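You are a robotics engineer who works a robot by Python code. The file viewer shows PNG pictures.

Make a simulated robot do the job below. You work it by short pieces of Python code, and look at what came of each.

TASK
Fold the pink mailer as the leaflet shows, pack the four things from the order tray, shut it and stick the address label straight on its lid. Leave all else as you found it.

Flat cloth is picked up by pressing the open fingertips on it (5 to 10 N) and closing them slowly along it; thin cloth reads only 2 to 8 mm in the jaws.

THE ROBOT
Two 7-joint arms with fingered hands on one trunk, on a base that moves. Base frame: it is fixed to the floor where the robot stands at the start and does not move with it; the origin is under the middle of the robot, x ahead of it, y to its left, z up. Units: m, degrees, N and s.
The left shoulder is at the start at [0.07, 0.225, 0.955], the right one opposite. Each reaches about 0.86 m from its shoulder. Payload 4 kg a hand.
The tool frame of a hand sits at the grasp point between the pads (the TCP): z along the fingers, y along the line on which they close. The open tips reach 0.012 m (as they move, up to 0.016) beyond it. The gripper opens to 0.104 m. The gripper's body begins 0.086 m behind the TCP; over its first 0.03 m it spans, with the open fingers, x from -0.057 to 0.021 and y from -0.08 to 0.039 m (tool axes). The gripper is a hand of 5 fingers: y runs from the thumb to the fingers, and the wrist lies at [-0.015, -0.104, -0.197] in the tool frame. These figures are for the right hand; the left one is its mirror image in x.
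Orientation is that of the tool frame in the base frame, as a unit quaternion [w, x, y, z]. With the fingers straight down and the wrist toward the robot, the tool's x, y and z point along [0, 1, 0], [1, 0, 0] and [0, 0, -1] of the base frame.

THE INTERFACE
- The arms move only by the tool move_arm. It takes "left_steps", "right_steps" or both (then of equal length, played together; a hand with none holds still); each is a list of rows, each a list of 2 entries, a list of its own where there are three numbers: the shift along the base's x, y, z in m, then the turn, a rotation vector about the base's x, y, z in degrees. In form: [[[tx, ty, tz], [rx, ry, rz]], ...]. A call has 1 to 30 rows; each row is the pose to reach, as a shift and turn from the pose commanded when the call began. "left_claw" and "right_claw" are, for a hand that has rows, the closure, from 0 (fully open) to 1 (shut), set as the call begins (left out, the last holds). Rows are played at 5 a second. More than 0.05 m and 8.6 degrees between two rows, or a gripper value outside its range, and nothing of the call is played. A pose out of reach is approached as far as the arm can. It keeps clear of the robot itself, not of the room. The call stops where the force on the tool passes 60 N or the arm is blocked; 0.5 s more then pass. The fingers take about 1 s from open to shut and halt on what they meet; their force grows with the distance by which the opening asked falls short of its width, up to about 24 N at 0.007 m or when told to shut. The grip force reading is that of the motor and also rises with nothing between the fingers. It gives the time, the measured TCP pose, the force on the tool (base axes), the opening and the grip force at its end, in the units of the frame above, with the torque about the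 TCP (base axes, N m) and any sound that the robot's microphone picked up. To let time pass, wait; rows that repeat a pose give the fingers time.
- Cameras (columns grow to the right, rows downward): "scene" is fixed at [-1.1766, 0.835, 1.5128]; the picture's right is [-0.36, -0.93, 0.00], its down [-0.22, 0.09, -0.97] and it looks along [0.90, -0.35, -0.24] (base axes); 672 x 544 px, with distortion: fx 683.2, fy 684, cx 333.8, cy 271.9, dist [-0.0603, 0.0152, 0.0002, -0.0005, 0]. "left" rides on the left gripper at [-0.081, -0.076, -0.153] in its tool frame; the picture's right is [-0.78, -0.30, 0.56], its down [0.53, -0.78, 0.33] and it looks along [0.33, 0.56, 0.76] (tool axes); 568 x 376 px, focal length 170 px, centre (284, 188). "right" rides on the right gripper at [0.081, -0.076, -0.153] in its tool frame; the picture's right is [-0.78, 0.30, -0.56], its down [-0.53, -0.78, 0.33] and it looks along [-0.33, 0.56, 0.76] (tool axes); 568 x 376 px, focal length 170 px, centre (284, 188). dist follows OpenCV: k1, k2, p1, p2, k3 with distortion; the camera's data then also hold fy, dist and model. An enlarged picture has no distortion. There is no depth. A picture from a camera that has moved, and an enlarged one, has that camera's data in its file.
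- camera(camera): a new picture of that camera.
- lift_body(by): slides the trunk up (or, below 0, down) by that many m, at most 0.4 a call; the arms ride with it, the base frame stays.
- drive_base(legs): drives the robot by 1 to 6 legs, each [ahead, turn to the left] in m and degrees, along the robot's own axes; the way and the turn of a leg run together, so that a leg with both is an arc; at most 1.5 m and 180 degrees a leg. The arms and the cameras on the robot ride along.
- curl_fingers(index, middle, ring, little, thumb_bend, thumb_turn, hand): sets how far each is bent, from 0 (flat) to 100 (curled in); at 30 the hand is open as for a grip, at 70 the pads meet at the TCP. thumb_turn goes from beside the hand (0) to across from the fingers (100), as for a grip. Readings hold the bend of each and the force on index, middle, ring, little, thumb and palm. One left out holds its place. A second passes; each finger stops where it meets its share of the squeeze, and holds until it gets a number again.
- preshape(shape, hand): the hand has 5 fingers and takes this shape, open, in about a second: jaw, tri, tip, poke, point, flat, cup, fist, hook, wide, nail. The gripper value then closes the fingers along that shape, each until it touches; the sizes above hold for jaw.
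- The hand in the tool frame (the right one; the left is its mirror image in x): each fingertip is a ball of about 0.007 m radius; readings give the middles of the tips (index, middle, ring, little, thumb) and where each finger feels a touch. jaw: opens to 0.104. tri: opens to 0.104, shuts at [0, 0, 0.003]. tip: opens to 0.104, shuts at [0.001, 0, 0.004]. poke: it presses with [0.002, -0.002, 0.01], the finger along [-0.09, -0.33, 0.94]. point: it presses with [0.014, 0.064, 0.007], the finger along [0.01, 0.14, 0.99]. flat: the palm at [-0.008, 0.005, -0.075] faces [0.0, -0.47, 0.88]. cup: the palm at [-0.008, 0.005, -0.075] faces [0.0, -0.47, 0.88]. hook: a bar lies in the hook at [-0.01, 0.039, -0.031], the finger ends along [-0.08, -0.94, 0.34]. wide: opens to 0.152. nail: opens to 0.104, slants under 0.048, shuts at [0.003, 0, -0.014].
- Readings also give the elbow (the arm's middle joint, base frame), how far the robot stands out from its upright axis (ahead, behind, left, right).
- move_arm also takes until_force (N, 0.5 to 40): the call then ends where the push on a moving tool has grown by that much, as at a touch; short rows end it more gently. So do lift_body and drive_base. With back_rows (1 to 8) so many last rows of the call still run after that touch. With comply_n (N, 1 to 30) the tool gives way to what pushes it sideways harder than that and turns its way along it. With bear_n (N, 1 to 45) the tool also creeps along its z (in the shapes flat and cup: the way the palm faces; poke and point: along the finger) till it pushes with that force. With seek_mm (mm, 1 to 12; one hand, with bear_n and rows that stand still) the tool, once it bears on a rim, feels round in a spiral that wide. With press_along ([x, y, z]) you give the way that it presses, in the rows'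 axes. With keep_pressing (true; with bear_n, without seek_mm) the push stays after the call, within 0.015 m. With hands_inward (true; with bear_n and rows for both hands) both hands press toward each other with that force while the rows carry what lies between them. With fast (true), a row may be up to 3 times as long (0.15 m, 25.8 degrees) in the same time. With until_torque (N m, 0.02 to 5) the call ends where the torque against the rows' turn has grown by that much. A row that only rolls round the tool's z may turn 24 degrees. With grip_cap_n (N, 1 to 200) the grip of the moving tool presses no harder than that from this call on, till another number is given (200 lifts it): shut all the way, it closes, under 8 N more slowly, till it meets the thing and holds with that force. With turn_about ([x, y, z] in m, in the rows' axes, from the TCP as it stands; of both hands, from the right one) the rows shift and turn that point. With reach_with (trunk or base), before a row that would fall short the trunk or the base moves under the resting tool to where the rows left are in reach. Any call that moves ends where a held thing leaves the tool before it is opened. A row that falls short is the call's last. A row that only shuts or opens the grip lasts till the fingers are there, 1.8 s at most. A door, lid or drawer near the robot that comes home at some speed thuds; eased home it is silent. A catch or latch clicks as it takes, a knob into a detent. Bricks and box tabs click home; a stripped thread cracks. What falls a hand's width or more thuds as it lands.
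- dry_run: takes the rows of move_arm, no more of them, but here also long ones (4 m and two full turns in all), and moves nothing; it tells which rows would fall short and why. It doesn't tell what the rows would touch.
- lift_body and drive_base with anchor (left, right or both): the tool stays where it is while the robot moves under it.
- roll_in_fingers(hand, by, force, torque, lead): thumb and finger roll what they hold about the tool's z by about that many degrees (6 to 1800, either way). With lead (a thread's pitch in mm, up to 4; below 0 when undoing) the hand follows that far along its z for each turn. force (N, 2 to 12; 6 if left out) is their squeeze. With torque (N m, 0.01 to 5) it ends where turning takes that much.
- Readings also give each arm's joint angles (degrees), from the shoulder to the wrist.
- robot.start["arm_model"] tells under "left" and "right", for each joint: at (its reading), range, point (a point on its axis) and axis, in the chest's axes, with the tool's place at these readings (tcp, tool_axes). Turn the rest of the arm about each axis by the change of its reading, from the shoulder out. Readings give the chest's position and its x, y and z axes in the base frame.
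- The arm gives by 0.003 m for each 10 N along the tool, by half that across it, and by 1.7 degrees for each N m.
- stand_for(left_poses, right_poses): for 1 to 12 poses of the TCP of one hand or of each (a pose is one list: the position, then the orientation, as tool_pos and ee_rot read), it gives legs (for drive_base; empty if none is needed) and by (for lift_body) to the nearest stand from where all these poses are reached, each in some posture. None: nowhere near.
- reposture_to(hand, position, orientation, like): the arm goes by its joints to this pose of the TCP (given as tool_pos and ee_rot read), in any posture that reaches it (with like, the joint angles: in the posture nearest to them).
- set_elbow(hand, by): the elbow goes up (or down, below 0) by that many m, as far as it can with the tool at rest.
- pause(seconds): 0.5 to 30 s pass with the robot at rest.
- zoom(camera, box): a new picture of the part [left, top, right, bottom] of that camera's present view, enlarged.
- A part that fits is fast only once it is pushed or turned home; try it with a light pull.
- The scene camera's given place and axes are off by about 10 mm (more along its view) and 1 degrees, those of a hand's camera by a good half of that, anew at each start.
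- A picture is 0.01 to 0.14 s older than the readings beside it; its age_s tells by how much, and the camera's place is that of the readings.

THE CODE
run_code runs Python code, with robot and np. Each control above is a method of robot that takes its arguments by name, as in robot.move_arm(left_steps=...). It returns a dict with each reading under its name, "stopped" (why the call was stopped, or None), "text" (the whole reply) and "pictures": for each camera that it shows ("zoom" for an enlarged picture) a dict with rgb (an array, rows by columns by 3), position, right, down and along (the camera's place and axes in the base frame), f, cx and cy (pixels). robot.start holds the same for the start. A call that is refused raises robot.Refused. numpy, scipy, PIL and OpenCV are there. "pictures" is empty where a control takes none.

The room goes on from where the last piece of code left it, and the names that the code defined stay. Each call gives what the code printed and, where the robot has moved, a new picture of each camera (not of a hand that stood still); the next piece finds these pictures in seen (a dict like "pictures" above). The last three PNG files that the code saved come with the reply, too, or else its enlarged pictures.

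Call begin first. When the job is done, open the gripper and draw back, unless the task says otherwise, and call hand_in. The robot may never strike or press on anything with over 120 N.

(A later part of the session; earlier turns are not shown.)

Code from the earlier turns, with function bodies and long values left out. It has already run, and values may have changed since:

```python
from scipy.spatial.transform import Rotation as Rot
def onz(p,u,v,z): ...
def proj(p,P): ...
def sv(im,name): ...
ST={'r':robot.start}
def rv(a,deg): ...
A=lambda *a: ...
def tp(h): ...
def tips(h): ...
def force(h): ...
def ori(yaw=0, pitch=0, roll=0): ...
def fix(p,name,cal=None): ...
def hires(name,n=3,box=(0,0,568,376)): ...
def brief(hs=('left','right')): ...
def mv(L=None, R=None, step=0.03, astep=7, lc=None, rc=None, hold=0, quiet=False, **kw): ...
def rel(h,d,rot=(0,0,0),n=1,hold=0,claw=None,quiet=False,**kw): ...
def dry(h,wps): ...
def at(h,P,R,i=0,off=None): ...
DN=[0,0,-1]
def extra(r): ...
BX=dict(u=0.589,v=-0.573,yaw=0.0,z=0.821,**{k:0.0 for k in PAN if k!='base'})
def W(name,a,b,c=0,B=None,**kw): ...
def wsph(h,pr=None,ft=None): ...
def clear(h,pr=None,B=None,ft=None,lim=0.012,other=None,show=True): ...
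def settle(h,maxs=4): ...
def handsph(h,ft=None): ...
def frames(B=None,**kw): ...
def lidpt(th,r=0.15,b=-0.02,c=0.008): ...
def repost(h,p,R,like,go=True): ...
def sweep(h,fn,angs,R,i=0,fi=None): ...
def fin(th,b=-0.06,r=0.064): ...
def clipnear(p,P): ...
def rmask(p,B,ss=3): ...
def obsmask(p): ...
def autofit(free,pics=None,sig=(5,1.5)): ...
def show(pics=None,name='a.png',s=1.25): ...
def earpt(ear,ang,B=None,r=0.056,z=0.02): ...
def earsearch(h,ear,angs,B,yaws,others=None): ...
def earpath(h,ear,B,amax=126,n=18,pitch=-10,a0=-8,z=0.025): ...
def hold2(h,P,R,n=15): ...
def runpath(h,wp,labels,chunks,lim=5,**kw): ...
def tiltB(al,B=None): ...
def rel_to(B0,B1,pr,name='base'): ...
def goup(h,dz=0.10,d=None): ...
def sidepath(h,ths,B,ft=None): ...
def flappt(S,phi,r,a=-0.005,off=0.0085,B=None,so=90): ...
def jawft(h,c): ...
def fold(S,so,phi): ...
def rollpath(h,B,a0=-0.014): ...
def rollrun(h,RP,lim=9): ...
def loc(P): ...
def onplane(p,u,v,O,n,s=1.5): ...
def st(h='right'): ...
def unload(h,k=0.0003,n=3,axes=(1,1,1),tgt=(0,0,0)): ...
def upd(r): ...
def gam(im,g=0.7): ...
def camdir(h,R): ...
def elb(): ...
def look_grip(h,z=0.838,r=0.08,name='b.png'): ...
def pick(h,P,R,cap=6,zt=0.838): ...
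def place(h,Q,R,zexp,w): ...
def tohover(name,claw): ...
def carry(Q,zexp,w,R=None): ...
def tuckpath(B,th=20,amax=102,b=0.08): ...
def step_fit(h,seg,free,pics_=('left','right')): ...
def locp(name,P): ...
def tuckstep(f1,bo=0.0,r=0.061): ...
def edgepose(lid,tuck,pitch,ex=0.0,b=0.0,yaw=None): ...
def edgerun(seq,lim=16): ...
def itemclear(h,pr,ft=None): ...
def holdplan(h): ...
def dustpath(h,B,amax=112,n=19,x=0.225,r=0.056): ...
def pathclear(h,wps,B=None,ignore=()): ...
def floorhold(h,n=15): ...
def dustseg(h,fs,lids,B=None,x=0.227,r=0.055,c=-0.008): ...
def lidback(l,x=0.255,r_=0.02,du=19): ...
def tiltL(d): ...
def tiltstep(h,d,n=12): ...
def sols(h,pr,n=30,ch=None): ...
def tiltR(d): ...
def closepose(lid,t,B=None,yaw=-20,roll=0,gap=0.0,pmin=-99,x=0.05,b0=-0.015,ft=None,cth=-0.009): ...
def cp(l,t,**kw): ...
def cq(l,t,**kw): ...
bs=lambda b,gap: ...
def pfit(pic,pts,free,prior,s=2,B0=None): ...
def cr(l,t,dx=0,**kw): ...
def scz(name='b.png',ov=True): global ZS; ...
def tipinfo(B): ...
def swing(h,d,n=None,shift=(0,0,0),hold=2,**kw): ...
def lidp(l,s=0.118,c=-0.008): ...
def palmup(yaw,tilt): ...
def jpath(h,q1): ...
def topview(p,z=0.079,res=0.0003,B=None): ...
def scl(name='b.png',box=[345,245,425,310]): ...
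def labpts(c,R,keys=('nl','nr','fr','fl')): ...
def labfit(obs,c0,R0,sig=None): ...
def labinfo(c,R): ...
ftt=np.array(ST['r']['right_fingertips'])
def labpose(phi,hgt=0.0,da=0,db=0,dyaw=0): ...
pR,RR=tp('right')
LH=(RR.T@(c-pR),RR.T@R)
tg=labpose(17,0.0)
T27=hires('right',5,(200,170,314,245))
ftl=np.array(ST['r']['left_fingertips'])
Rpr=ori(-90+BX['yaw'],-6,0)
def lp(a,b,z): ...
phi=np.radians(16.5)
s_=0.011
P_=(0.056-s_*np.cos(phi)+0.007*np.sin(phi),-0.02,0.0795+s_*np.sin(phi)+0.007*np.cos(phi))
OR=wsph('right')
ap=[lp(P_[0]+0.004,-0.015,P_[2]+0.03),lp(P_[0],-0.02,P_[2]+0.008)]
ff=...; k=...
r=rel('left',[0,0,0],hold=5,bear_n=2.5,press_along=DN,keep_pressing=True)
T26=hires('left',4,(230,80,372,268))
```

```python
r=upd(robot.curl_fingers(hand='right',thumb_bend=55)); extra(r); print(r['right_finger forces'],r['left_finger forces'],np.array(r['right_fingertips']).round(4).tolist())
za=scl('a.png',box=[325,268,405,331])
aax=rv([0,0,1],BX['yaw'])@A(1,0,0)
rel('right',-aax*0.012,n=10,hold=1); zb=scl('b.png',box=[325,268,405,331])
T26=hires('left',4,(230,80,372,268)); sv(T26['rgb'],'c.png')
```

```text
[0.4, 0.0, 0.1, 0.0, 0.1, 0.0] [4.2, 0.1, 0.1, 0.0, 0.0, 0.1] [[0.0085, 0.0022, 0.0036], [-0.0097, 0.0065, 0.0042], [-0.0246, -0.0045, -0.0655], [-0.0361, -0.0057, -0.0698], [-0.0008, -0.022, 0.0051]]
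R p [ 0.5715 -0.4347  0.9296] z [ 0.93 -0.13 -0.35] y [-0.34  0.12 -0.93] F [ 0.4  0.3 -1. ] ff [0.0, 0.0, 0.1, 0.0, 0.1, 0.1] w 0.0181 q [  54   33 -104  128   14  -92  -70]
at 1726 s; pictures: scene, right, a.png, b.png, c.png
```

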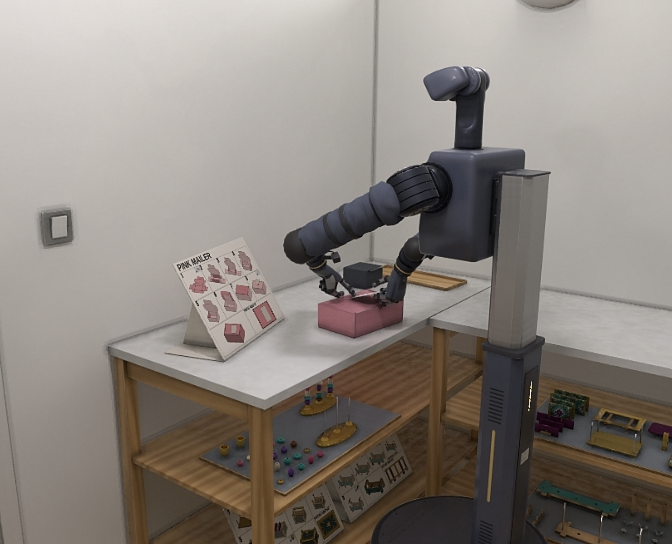

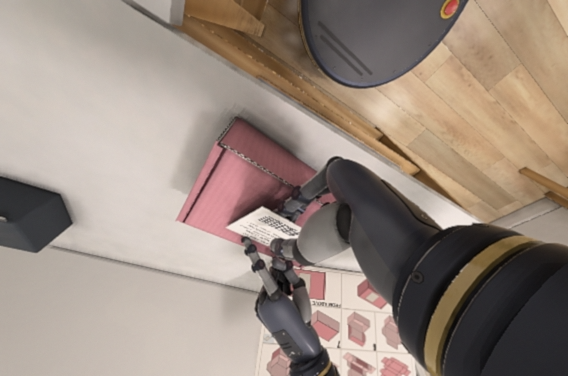

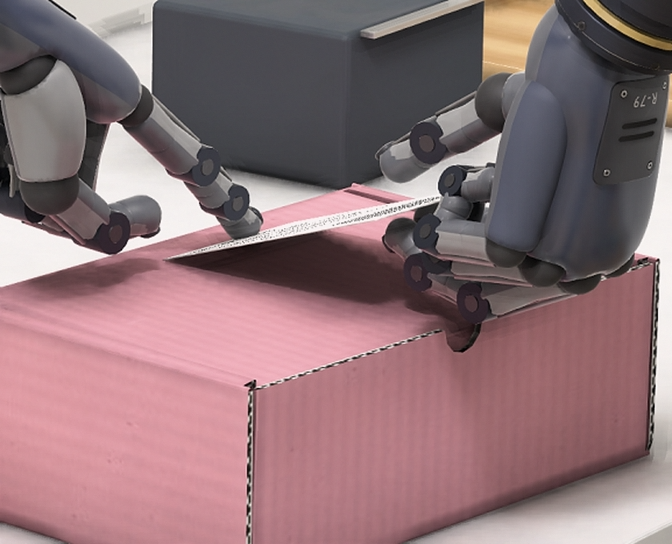

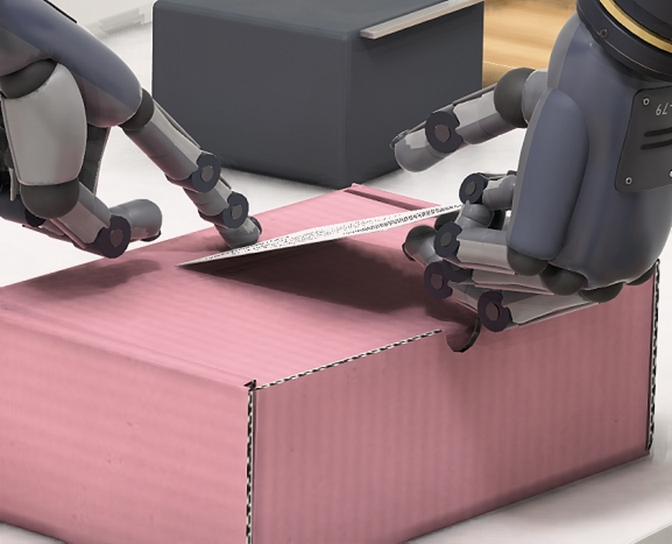

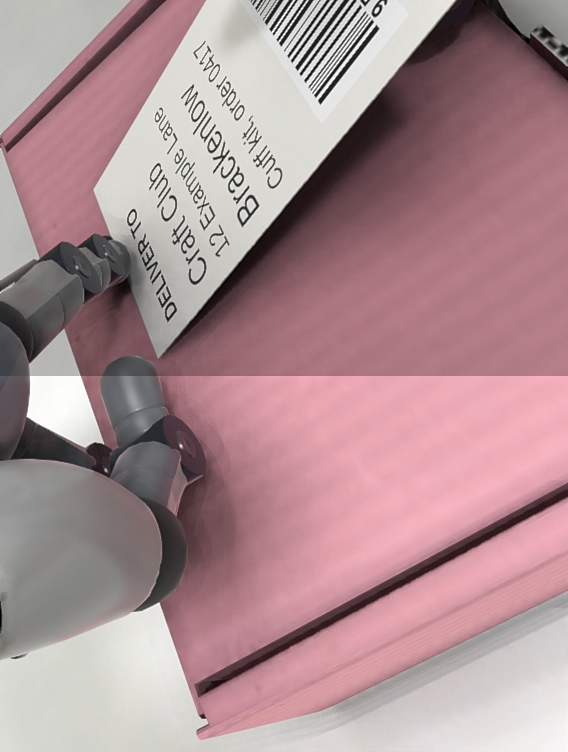

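```python
r=upd(robot.pause(seconds=1)); brief(['left','right']); print(np.round(locp('base',tips('left')[0]),4),[np.round(locp('base',t),4) for t in tips('right')[[0,1,4]]])
print([ (k,v) for k,v in r.items() if 'touch' in k])
T26=hires('left',4,(230,20,372,208)); sv(T26['rgb'],'a.png')
T27=hires('right',5,(200,170,314,320)); sv(T27['rgb'],'c.png'); zz=scl(box=[340,275,400,323])
```

```text
L p [ 0.6979 -0.352   0.8882] z [ 0.02  0.1  -0.99] y [-0.13 -0.99 -0.1 ] F [-0.1  0.3 -0.5] ff [0.1, 0.0, 0.1, 0.0, 0.1, 0.1] w 0.0495 q [ 60  18 -81  73  85 -57 -47]
R p [ 0.5717 -0.4348  0.9296] z [ 0.93 -0.13 -0.35] y [-0.34  0.12 -0.93] F [-0.1 -0.1  0.2] ff [0.0, 0.0, 0.0, 0.1, 0.0, 0.1] w 0.0181 q [  54   33 -104  128   14  -92  -70]
[ 0.0399 -0.0221  0.0862] [array([-0.0555, -0.0272,  0.1047]), array([-0.0558, -0.0087,  0.1017]), array([-0.0439, -0.0183,  0.1347])]
[]
at 1727 s; pictures: scene, left, a.png, c.png, b.png
```

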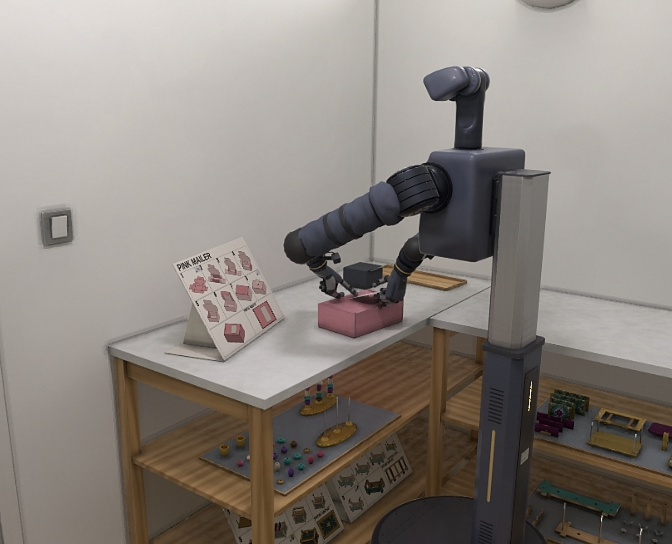

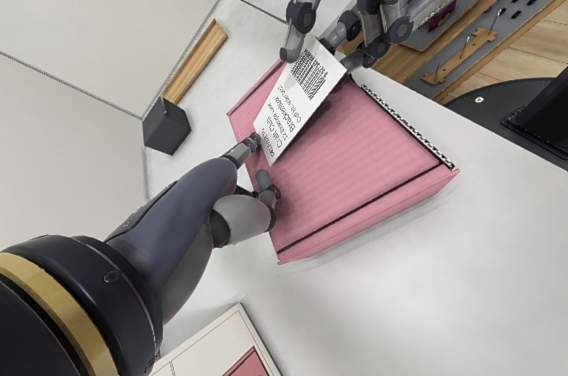

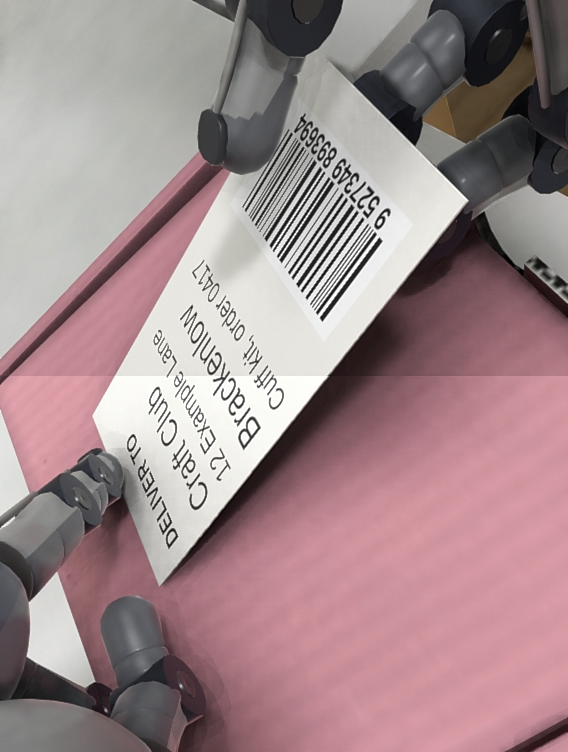

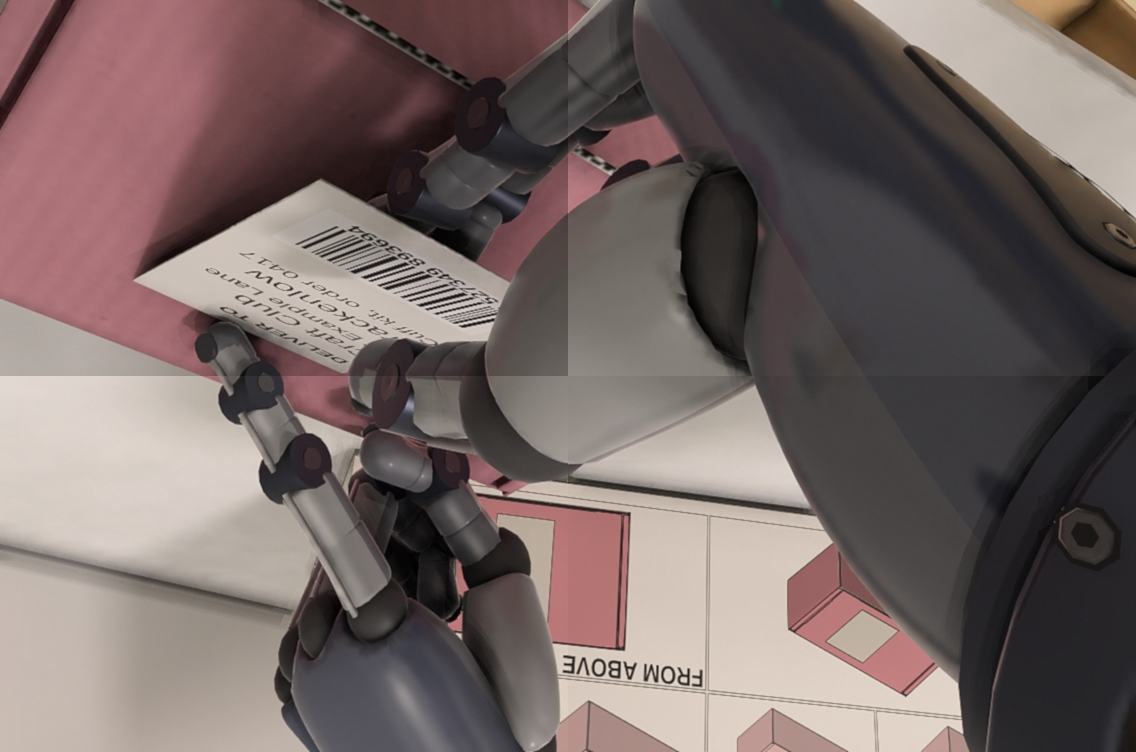

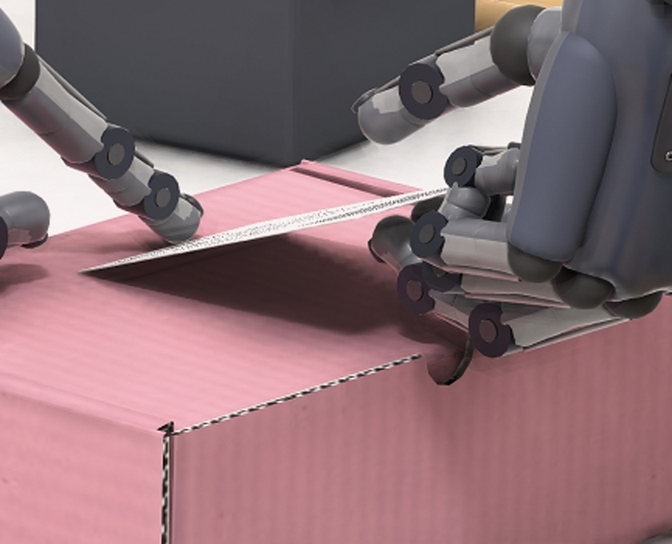

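```python
pR,RR=tp('right')
c,R=labfit([(T27,dict(nr=(320,179),fr=(134,279)),0.6),(T26,dict(nl=(468,203),fl=(161,586),fr=(93,415)),0.5),(zz,dict(fl=(80,270)),0.15)],pR+RR@LH[0],RR@LH[1])
labinfo(c,R); print(np.round([locp('base',p) for p in labpts(c,R)],4))
print('tips in label frame',np.round((tips('right')[[0,1,4]]-c)@R,4),np.round((tips('left')[0]-c)@R,4))
print(ST['r']['text'][:1800])
```

```text
res [ 0.5  0.  -1.3 -0.8  0.4 -0.7  0.1  1.1 -0.8  0.7 -0.8  0.1]
centre [ 0.6161 -0.4395  0.9193] box [-0.0133 -0.0178  0.0983] yaw -9.7/-9.4 rel -2.0 pitch(down) 19.9 roll(left up) -0.8
[[-0.066   0.0226  0.1173]
 [-0.0686 -0.0539  0.1183]
 [ 0.0395 -0.0581  0.0793]
 [ 0.0421  0.0183  0.0782]]
tips in label frame [[-0.0416 -0.011  -0.0084]
 [-0.0415  0.0075 -0.0112]
 [-0.0411 -0.0021  0.0238]] [ 0.0542 -0.0024  0.0067]
time: 1726.9
left_tool_pos: [0.7767, 0.0876, 0.8882]
left_ee_rot: [-0.05, 0.973, 0.224, -0.01]
left_contact_force: [-0.2, 0.2, -0.5]
left_mean force: [-0.09, 0.23, 0.95]
left_still pressing with: 2.5
left_ft_torque: [0.01, 0.06, 0.01]
left_width: 0.0495
left_gripper_force: 0.1
left_shape: fingers
left_bend: [0.0, 100.0, 100.0, 100.0, 100.0, 91.0]
left_finger forces: [0.1, 0.0, 0.1, 0.0, 0.1, 0.1]
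left_fingertips: [[-0.0169, 0.0992, -0.0293], [0.0108, -0.007, -0.0575], [0.0251, -0.01, -0.0621], [0.0371, -0.0097, -0.0666], [-0.0142, 0.0359, -0.0356]]
left_joint angles: [59.7, 18.5, -81.1, 73.3, 85.0, -57.4, -46.9]
left_elbow: [0.4736, 0.2851, 1.1516]
right_tool_pos: [0.7165, -0.0508, 0.9296]
right_ee_rot: [-0.491, 0.678, -0.466, 0.287]
right_contact_force: [0.0, -0.1, 0.2]
right_mean force: [0.17, 0.32, 0.08]
right_ft_torque: [0.0, 0.01, -0.04]
right_width: 0.0181
right_gripper_force: 0.1
right_shape: fingers
right_bend: [70.0, 70.0, 100.0, 100.0, 57.0, 100.0]
right_finger forces: [0.0, 0.0, 0.0, 0.1, 0.0, 0.1]
right_fingertips: [[0.0085, 0.0022, 0.0036], [-0.0097, 0.0065, 0.0042], [-0.0246, -0.0045, -0.0655], [-0.0361, -0.0057, -0.0698], [-0.0028, -0.0292, 0.0038]]
right_joint angles: [54.2, 32.6, -104.3, 128.4, 13.5, -91.5, -70.4]
right_elbow: [0.7722, -0.3481, 1.1406]
trunk travel left (down, up): [-0.808, 0.132]
robot x, y, heading: [0.3193, -0.1552, 29.2]
stands out: [0.592, 0.27, 0.384, 0.456]
chest position: [0.3215, -0.1574, 1.3135]
chest axes: [[0.8721, 0.4894, -0.0001], [-0.4894, 0.8721, 0.0], [0.0001, 0.0, 1.0]]
at 1727 s; pictures: none, as the robot has not moved
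```

```python
def labnow(tag=None):
    global T26,T27,zz
    T26=hires('left',4,(230,20,372,208)); T27=hires('right',5,(200,170,314,320)); zz=fix(robot.zoom(camera='scene',box=[340,275,400,323])['pictures']['zoom'],'scene')
    return T26,T27,zz
def whitequad(pic,c,R,pad=40):
    # refine the four edges of the label by the white/pink step
    im=pic['rgb'].astype(float); sat=(im[...,0]-im[...,1])/(im[...,0]+10); q=proj(pic,labpts(c,R)); return q
r=rel('left',[0,0,0],hold=6,bear_n=4,press_along=DN,keep_pressing=True); print(np.round(locp('base',tips('left')[0]),4),r['left_fingertips'][0],r['right_finger forces'])
za=scl('a.png',box=[340,275,400,323])
for k in range(3):
    r=rel('right',aax*0.002,n=2,hold=1,quiet=True); print(r['left_finger forces'][0],r['right_finger forces'][:2],np.round(force('right'),1),r['left_fingertips'][0],np.round(locp('base',tips('right')[0]),4))
zb=scl('b.png',box=[340,275,400,323]); T27=hires('right',5,(200,170,314,320)); sv(T27['rgb'],'c.png')
```

```text
L p [ 0.6978 -0.3553  0.8852] z [ 0.01  0.08 -1.  ] y [-0.14 -0.99 -0.09] F [-2.5 -0.2  5.1] ff [5.1, 0.0, 0.0, 0.0, 0.1, 0.0] w 0.0484 q [ 59  18 -81  73  86 -57 -49]
[ 0.0462 -0.024   0.0837] [-0.0098, 0.0984, -0.028] [0.0, 0.0, 0.1, 0.0, 0.0, 0.0]
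4.8 [0.0, 0.0] [ 0.9 -0.1 -0.1] [-0.0103, 0.0999, -0.0274] [-0.0542 -0.0267  0.1059]
4.4 [0.0, 0.0] [-0.1 -0.1 -0.7] [-0.0132, 0.0986, -0.0275] [-0.0514 -0.0269  0.1065]
4.4 [0.0, 0.1] [-0.2 -0.2  0.1] [-0.0123, 0.0975, -0.0257] [-0.0494 -0.0275  0.1056]
at 1732 s; pictures: scene, right, a.png, b.png, c.png
```

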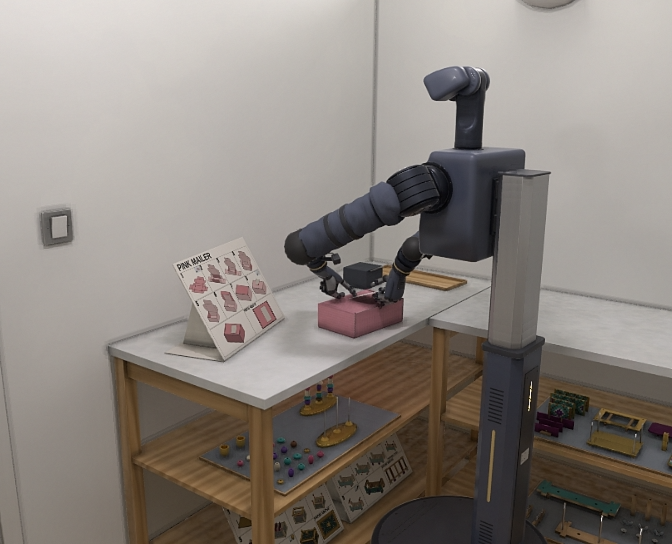

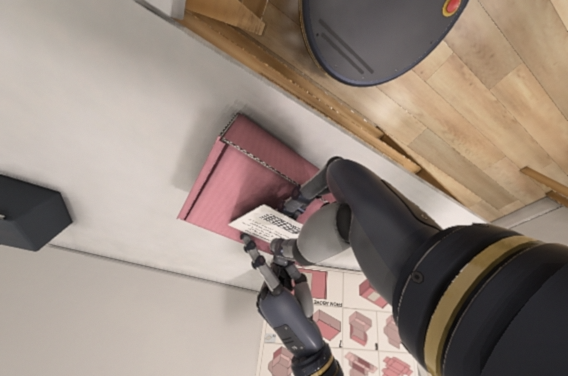

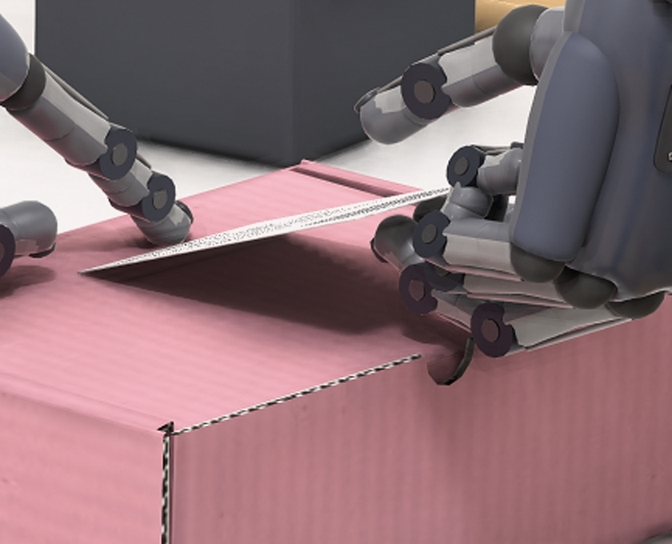

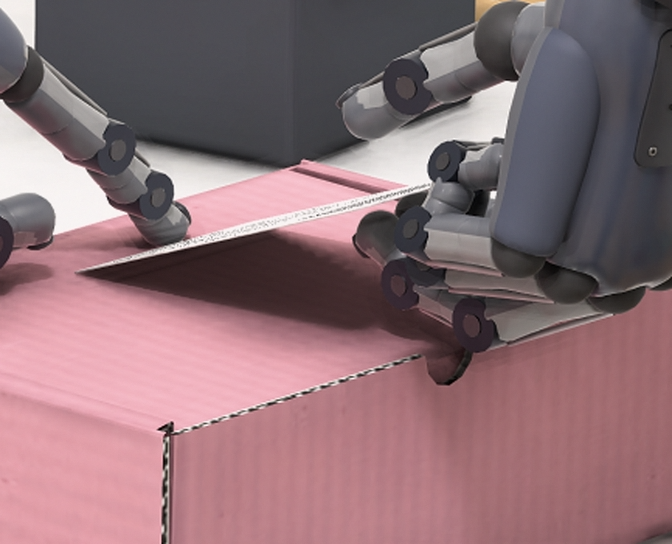

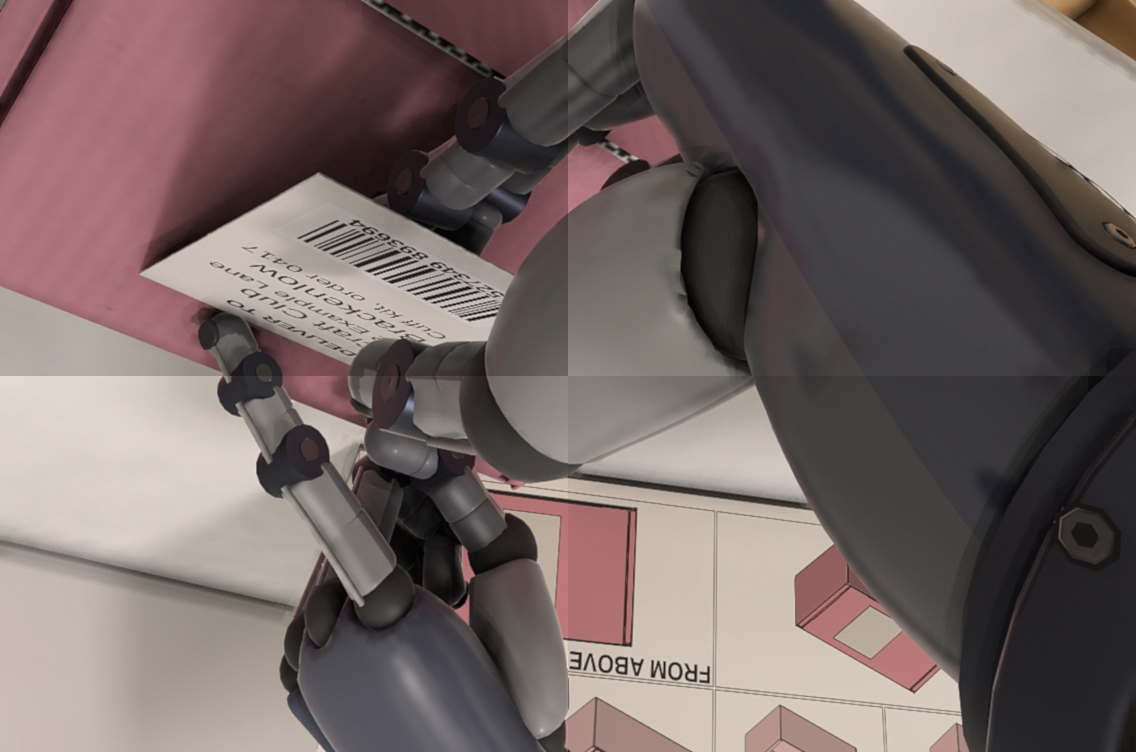

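```python
def corner_track(name):
    z=fix(robot.zoom(camera='scene',box=[340,275,400,323])['pictures']['zoom'],'scene'); return z
T26a=hires('left',4,(230,20,372,208))
rel('right',-aax*0.006,n=6,hold=2)
T26b=hires('left',4,(230,20,372,208)); sv(np.hstack([T26a['rgb'],T26b['rgb']]),'a.png')
```

```text
R p [ 0.5716 -0.4344  0.9289] z [ 0.93 -0.13 -0.35] y [-0.34  0.12 -0.93] F [0.8 0.3 0.6] ff [0.0, 0.1, 0.0, 0.0, 0.1, 0.1] w 0.0181 q [  54   33 -104  128   13  -92  -70]
at 1734 s; pictures: scene, right, a.png
```

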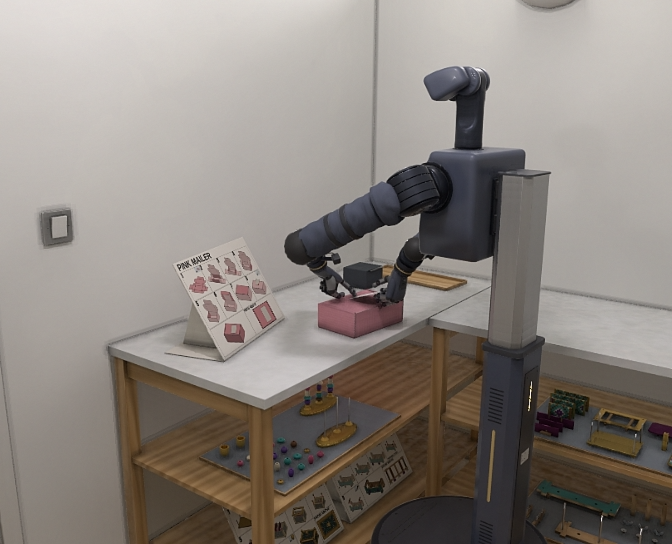

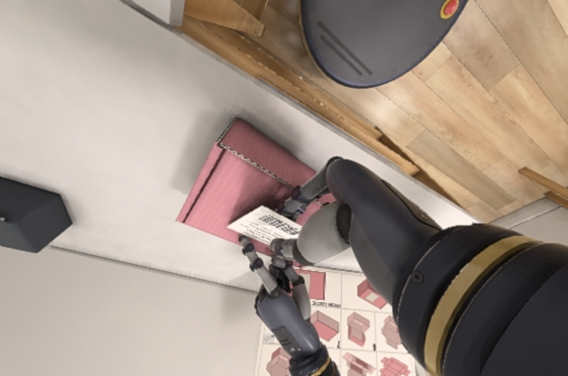

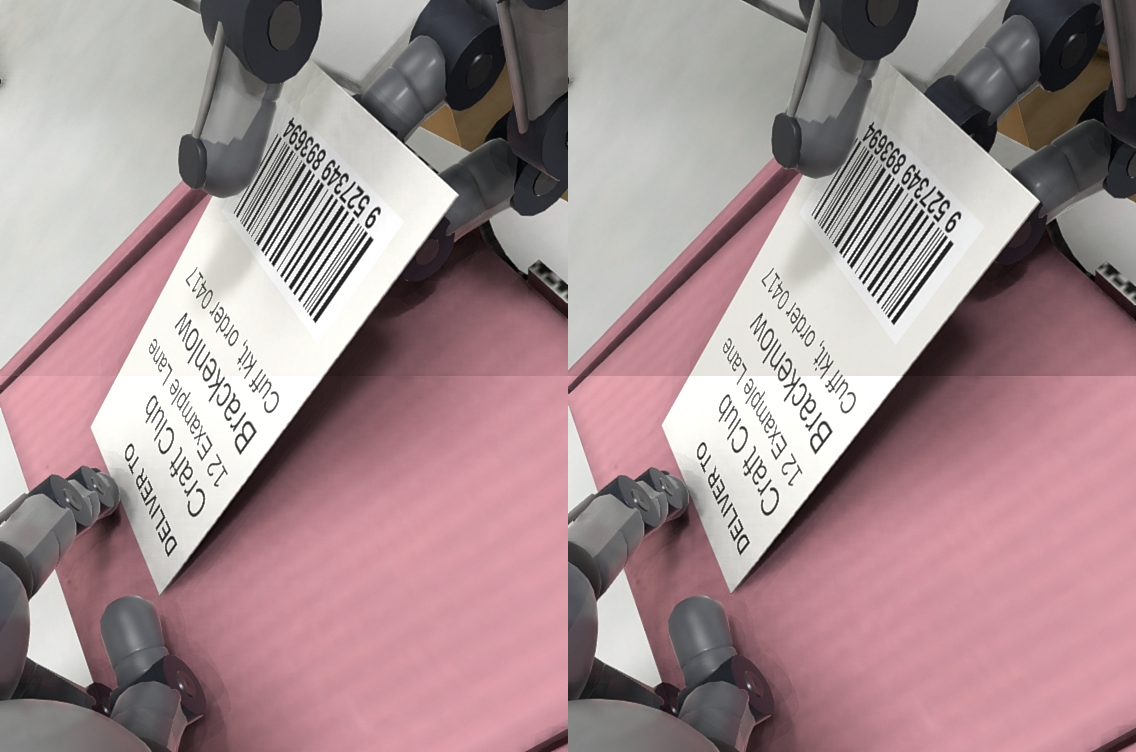

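```python
goup('left',d=A(0.006,0,0.015))
mv(L=[(A(0.70,-0.33,0.965),ori(-90,5,0))],step=0.008,hold=1,quiet=True)
rel('right',-aax*0.003,n=3,hold=1,quiet=True)
r=rel('right',[0,0,0],claw=1.0,hold=8,grip_cap_n=5); settle('right')
rel('right',[0,0,0.005],n=4,hold=3); print(np.array(ST['r']['right_fingertips']).round(4).tolist())
T26=hires('left',4,(230,80,372,268)); sv(T26['rgb'],'a.png')
T27=hires('right',5,(200,170,314,320)); sv(T27['rgb'],'c.png'); zz=scl(box=[340,275,400,323])
```

```text
R p [ 0.5706 -0.4329  0.9294] z [ 0.93 -0.13 -0.35] y [-0.34  0.12 -0.93] F [-0.9 -0.   0.3] ff [3.9, 1.7, 0.0, 0.1, 5.7, 0.1] w 0.0001 q [  54   32 -104  128   13  -92  -70]
R p [ 0.5697 -0.4347  0.935 ] z [ 0.93 -0.13 -0.35] y [-0.34  0.12 -0.93] F [1.1 0.1 0. ] ff [3.7, 1.9, 0.0, 0.1, 5.6, 0.0] w 0.0001 q [  54   33 -104  130   14  -93  -70]
[[0.0085, -0.0026, 0.0017], [-0.009, 0.0011, 0.0048], [-0.0253, -0.0065, -0.064], [-0.0364, -0.0055, -0.0686], [-0.0001, -0.012, 0.0024]]
at 1742 s; pictures: scene, right, left, a.png, c.png, b.png
```

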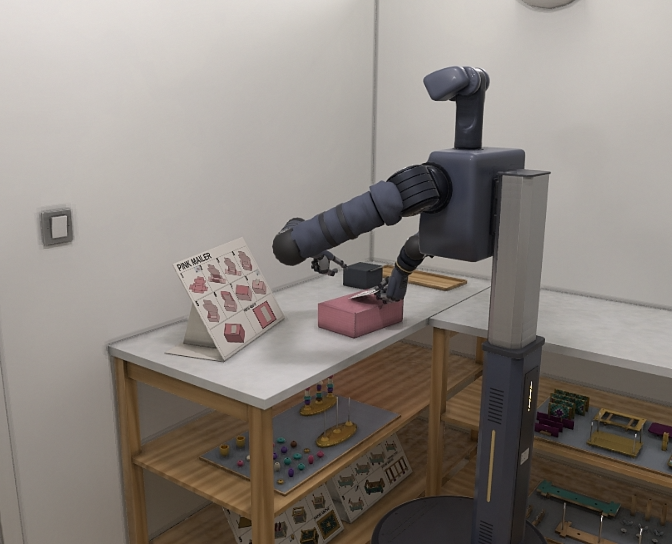

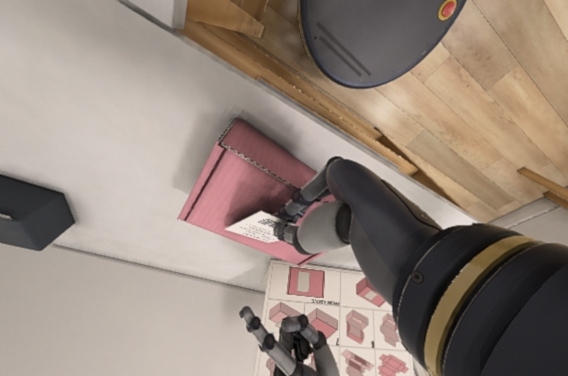

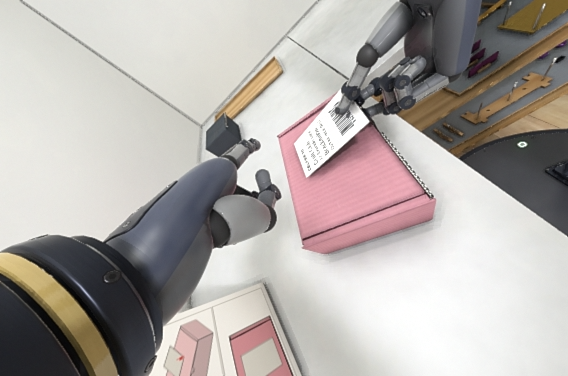

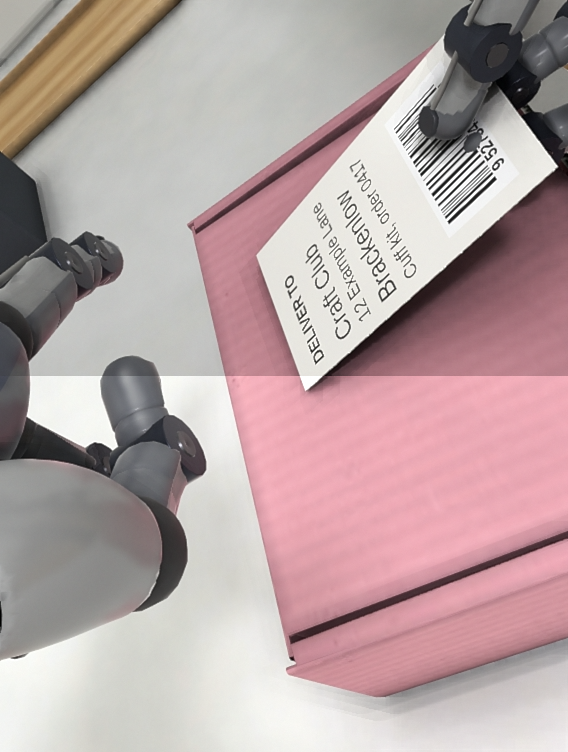

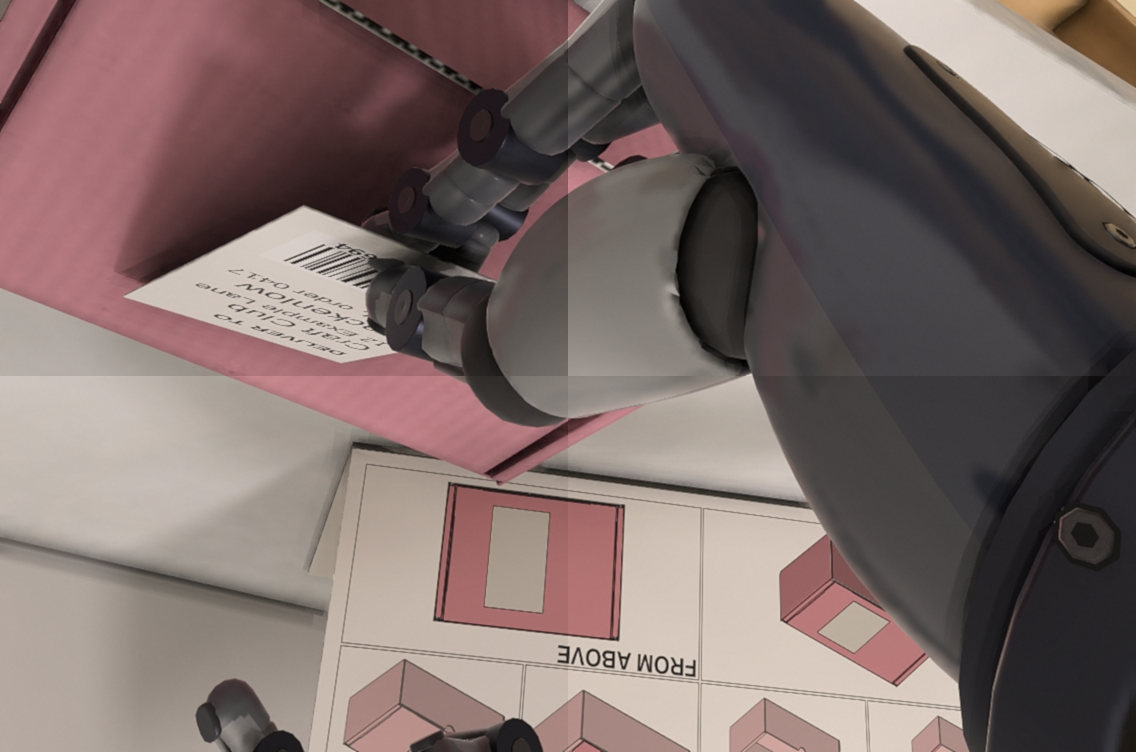

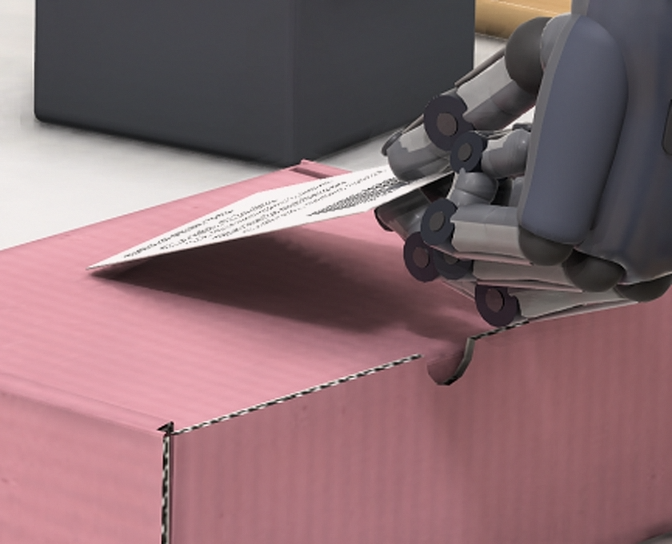

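```python
pR,RR=tp('right')
c,R=labfit([(T27,dict(nr=(304,206),fr=(123,297),fl=(342,363)),0.6),(T26,dict(nl=(556,167),fl=(307,391),fr=(256,256)),0.5),(zz,dict(fl=(85,268)),0.15)],pR+RR@LH[0],RR@LH[1])
labinfo(c,R); print(np.round([locp('base',p) for p in labpts(c,R)],4))
LH=(RR.T@(c-pR),RR.T@R); ftt=np.array(ST['r']['right_fingertips'])
print('tips in label frame',np.round((tips('right')[[0,1,4]]-c)@R,4))
tg=labpose(18,0.003,da=0.001); print(np.round(tg[0]-pR,4),np.round(np.degrees(Rot.from_matrix(tg[1]@RR.T).as_rotvec()),1)); clear('right',tg,None,ftt,lim=0.02)
r=dry('right',[tg])
mv(R=[(pR+A(0,0,0.003),RR),tg],step=0.003,astep=1,hold=3)
T26=hires('left',4,(230,80,372,268)); sv(T26['rgb'],'a.png')
T27=hires('right',5,(200,170,314,320)); sv(T27['rgb'],'c.png'); zz=scl(box=[340,275,400,323])
```

```text
res [ 0.6 -0.3  1.1 -0.   0.7 -2.  -0.8 -1.1 -2.3 -0.  -2.3 -0.5 -0.7 -0.5]
centre [ 0.6159 -0.4401  0.9253] box [-0.0133 -0.0184  0.1043] yaw -8.9/-6.6 rel 0.8 pitch(down) 20.0 roll(left up) -6.3
[[-0.0679  0.021   0.1197]
 [-0.0668 -0.055   0.1281]
 [ 0.0412 -0.0578  0.0888]
 [ 0.0402  0.0182  0.0804]]
tips in label frame [[-0.0452 -0.0098 -0.006 ]
 [-0.0424  0.0082 -0.0064]
 [-0.0445 -0.003   0.0049]]
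[ 0.0164 -0.0042 -0.005 ] [ 6.  -2.9 -0.7]
r front/index:16 front/middle:18 lid/index:18 tuck/index:18 lid/middle:20 lid/index_tip:20 tuck/middle:20
every row is in reach
right fingertips at the last pose, as now bent (base frame): [[0.736, -0.053, 0.93], [0.73, -0.036, 0.929], [0.669, -0.051, 0.96], [0.66, -0.043, 0.964], [0.737, -0.045, 0.94]]
R p [ 0.5845 -0.438   0.9298] z [ 0.94 -0.1  -0.31] y [-0.29  0.22 -0.93] F [ 0.7 -0.4  0.7] ff [3.6, 2.0, 0.0, 0.1, 5.7, 0.1] w 0.0001 q [  53   36 -104  129    8  -84  -68]
at 1744 s; pictures: scene, right, a.png, c.png, b.png
```

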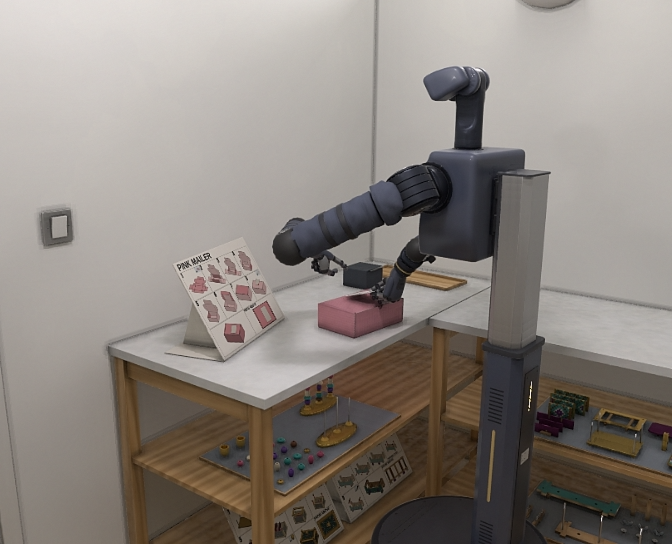

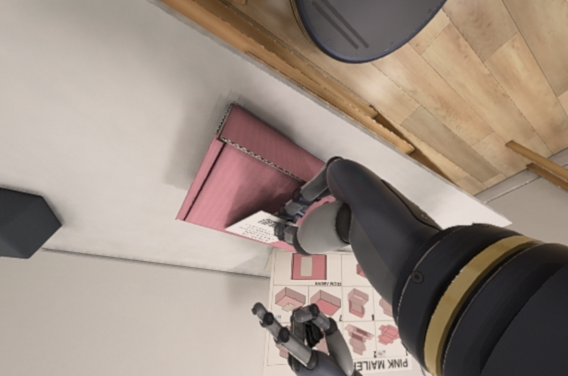

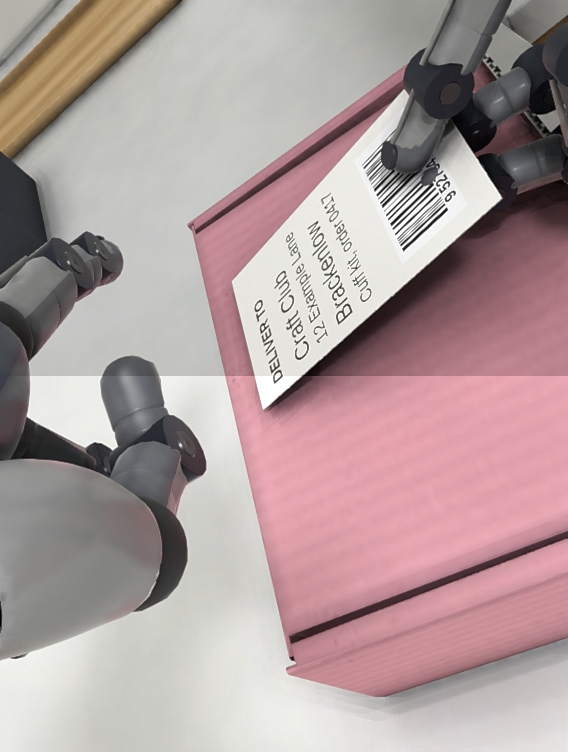

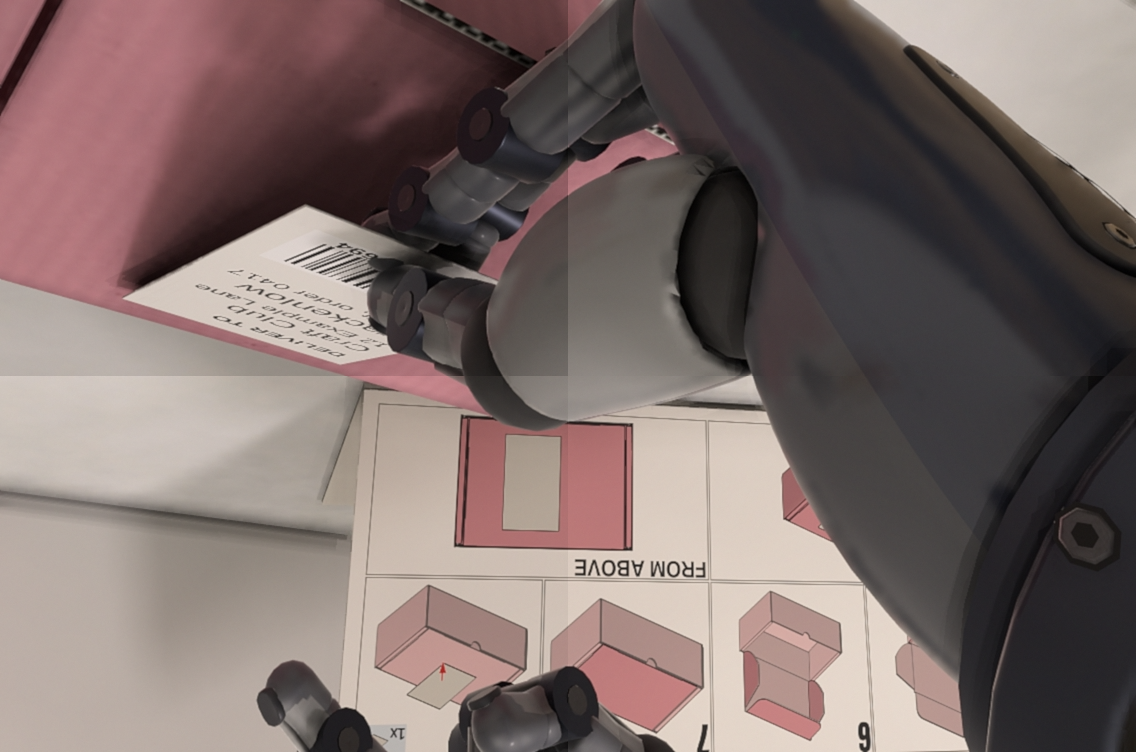

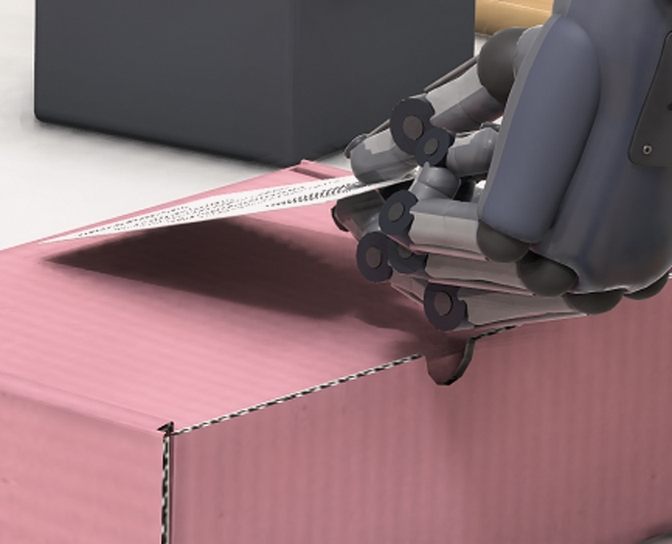

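```python
pR,RR=tp('right')
c,R=labfit([(T27,dict(nr=(305,205),fr=(123,298),fl=(341,364)),0.6),(T26,dict(nl=(502,197),fl=(264,409),fr=(232,281)),0.5),(zz,dict(fl=(37,243)),0.15)],pR+RR@LH[0],RR@LH[1])
labinfo(c,R); print(np.round([locp('base',p) for p in labpts(c,R)],4))
LH=(RR.T@(c-pR),RR.T@R)
tg=labpose(17,-0.002,da=0.002); print(np.round(tg[0]-pR,4),np.round(np.degrees(Rot.from_matrix(tg[1]@RR.T).as_rotvec()),1)); clear('right',tg,None,ftt,lim=0.02)
mv(R=[tg],step=0.0015,astep=0.5,hold=3)
def faredge(pic,fl,fr,z=0.8998):
    P=np.array([locp('base',onz(pic,*q,z)) for q in (fl,fr)]); print('fl',np.round(P[0,:2],4),'fr',np.round(P[1,:2],4),'yaw %.2f'%np.degrees(np.arctan2(P[1,0]-P[0,0],P[0,1]-P[1,1])))
T26a=hires('left',4,(230,80,372,268))
r=upd(robot.curl_fingers(hand='right',thumb_bend=55)); extra(r); print(r['right_finger forces'],np.array(r['right_fingertips']).round(4).tolist())
T26=hires('left',4,(230,80,372,268)); sv(np.hstack([T26a['rgb'],T26['rgb']]),'a.png'); zz=scl(box=[340,275,400,323])
```

```text
res [ 0.4 -0.2  0.  -0.1  0.3 -0.9 -0.1 -0.7 -1.   0.2 -1.1 -0.  -0.7 -0.3]
centre [ 0.6316 -0.4423  0.9224] box [ 0.0025 -0.0186  0.1014] yaw -7.5/-7.7 rel -0.3 pitch(down) 17.5 roll(left up) 0.4
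[[-0.0522  0.0198  0.119 ]
 [-0.0525 -0.0567  0.1184]
 [ 0.0571 -0.057   0.0839]
 [ 0.0575  0.0195  0.0844]]
[ 0.0018 -0.0018 -0.0067] [-0.4 -0.4  0.3]
r front/index:8 front/middle:10 lid/index:10 tuck/index:11 lid/middle:12 tuck/middle:12 lid/index_tip:13 lid/middle_tip:14 front/ring:19 tuck/index_tip:19
R p [ 0.5882 -0.4401  0.9249] z [ 0.95 -0.1  -0.31] y [-0.29  0.22 -0.93] F [-0.3  2.   3.9] ff [3.3, 7.2, 0.0, 0.1, 6.2, 0.1] w 0.0001 q [  53   37 -104  128    8  -83  -68]
[0.0, 3.1, 0.0, 0.0, 0.1, 0.0] [[0.0078, -0.0022, 0.0025], [-0.0097, -0.0022, 0.0017], [-0.025, -0.0051, -0.0643], [-0.0356, -0.0062, -0.0688], [-0.0014, -0.0269, 0.0028]]
at 1747 s; pictures: scene, right, a.png, b.png
```

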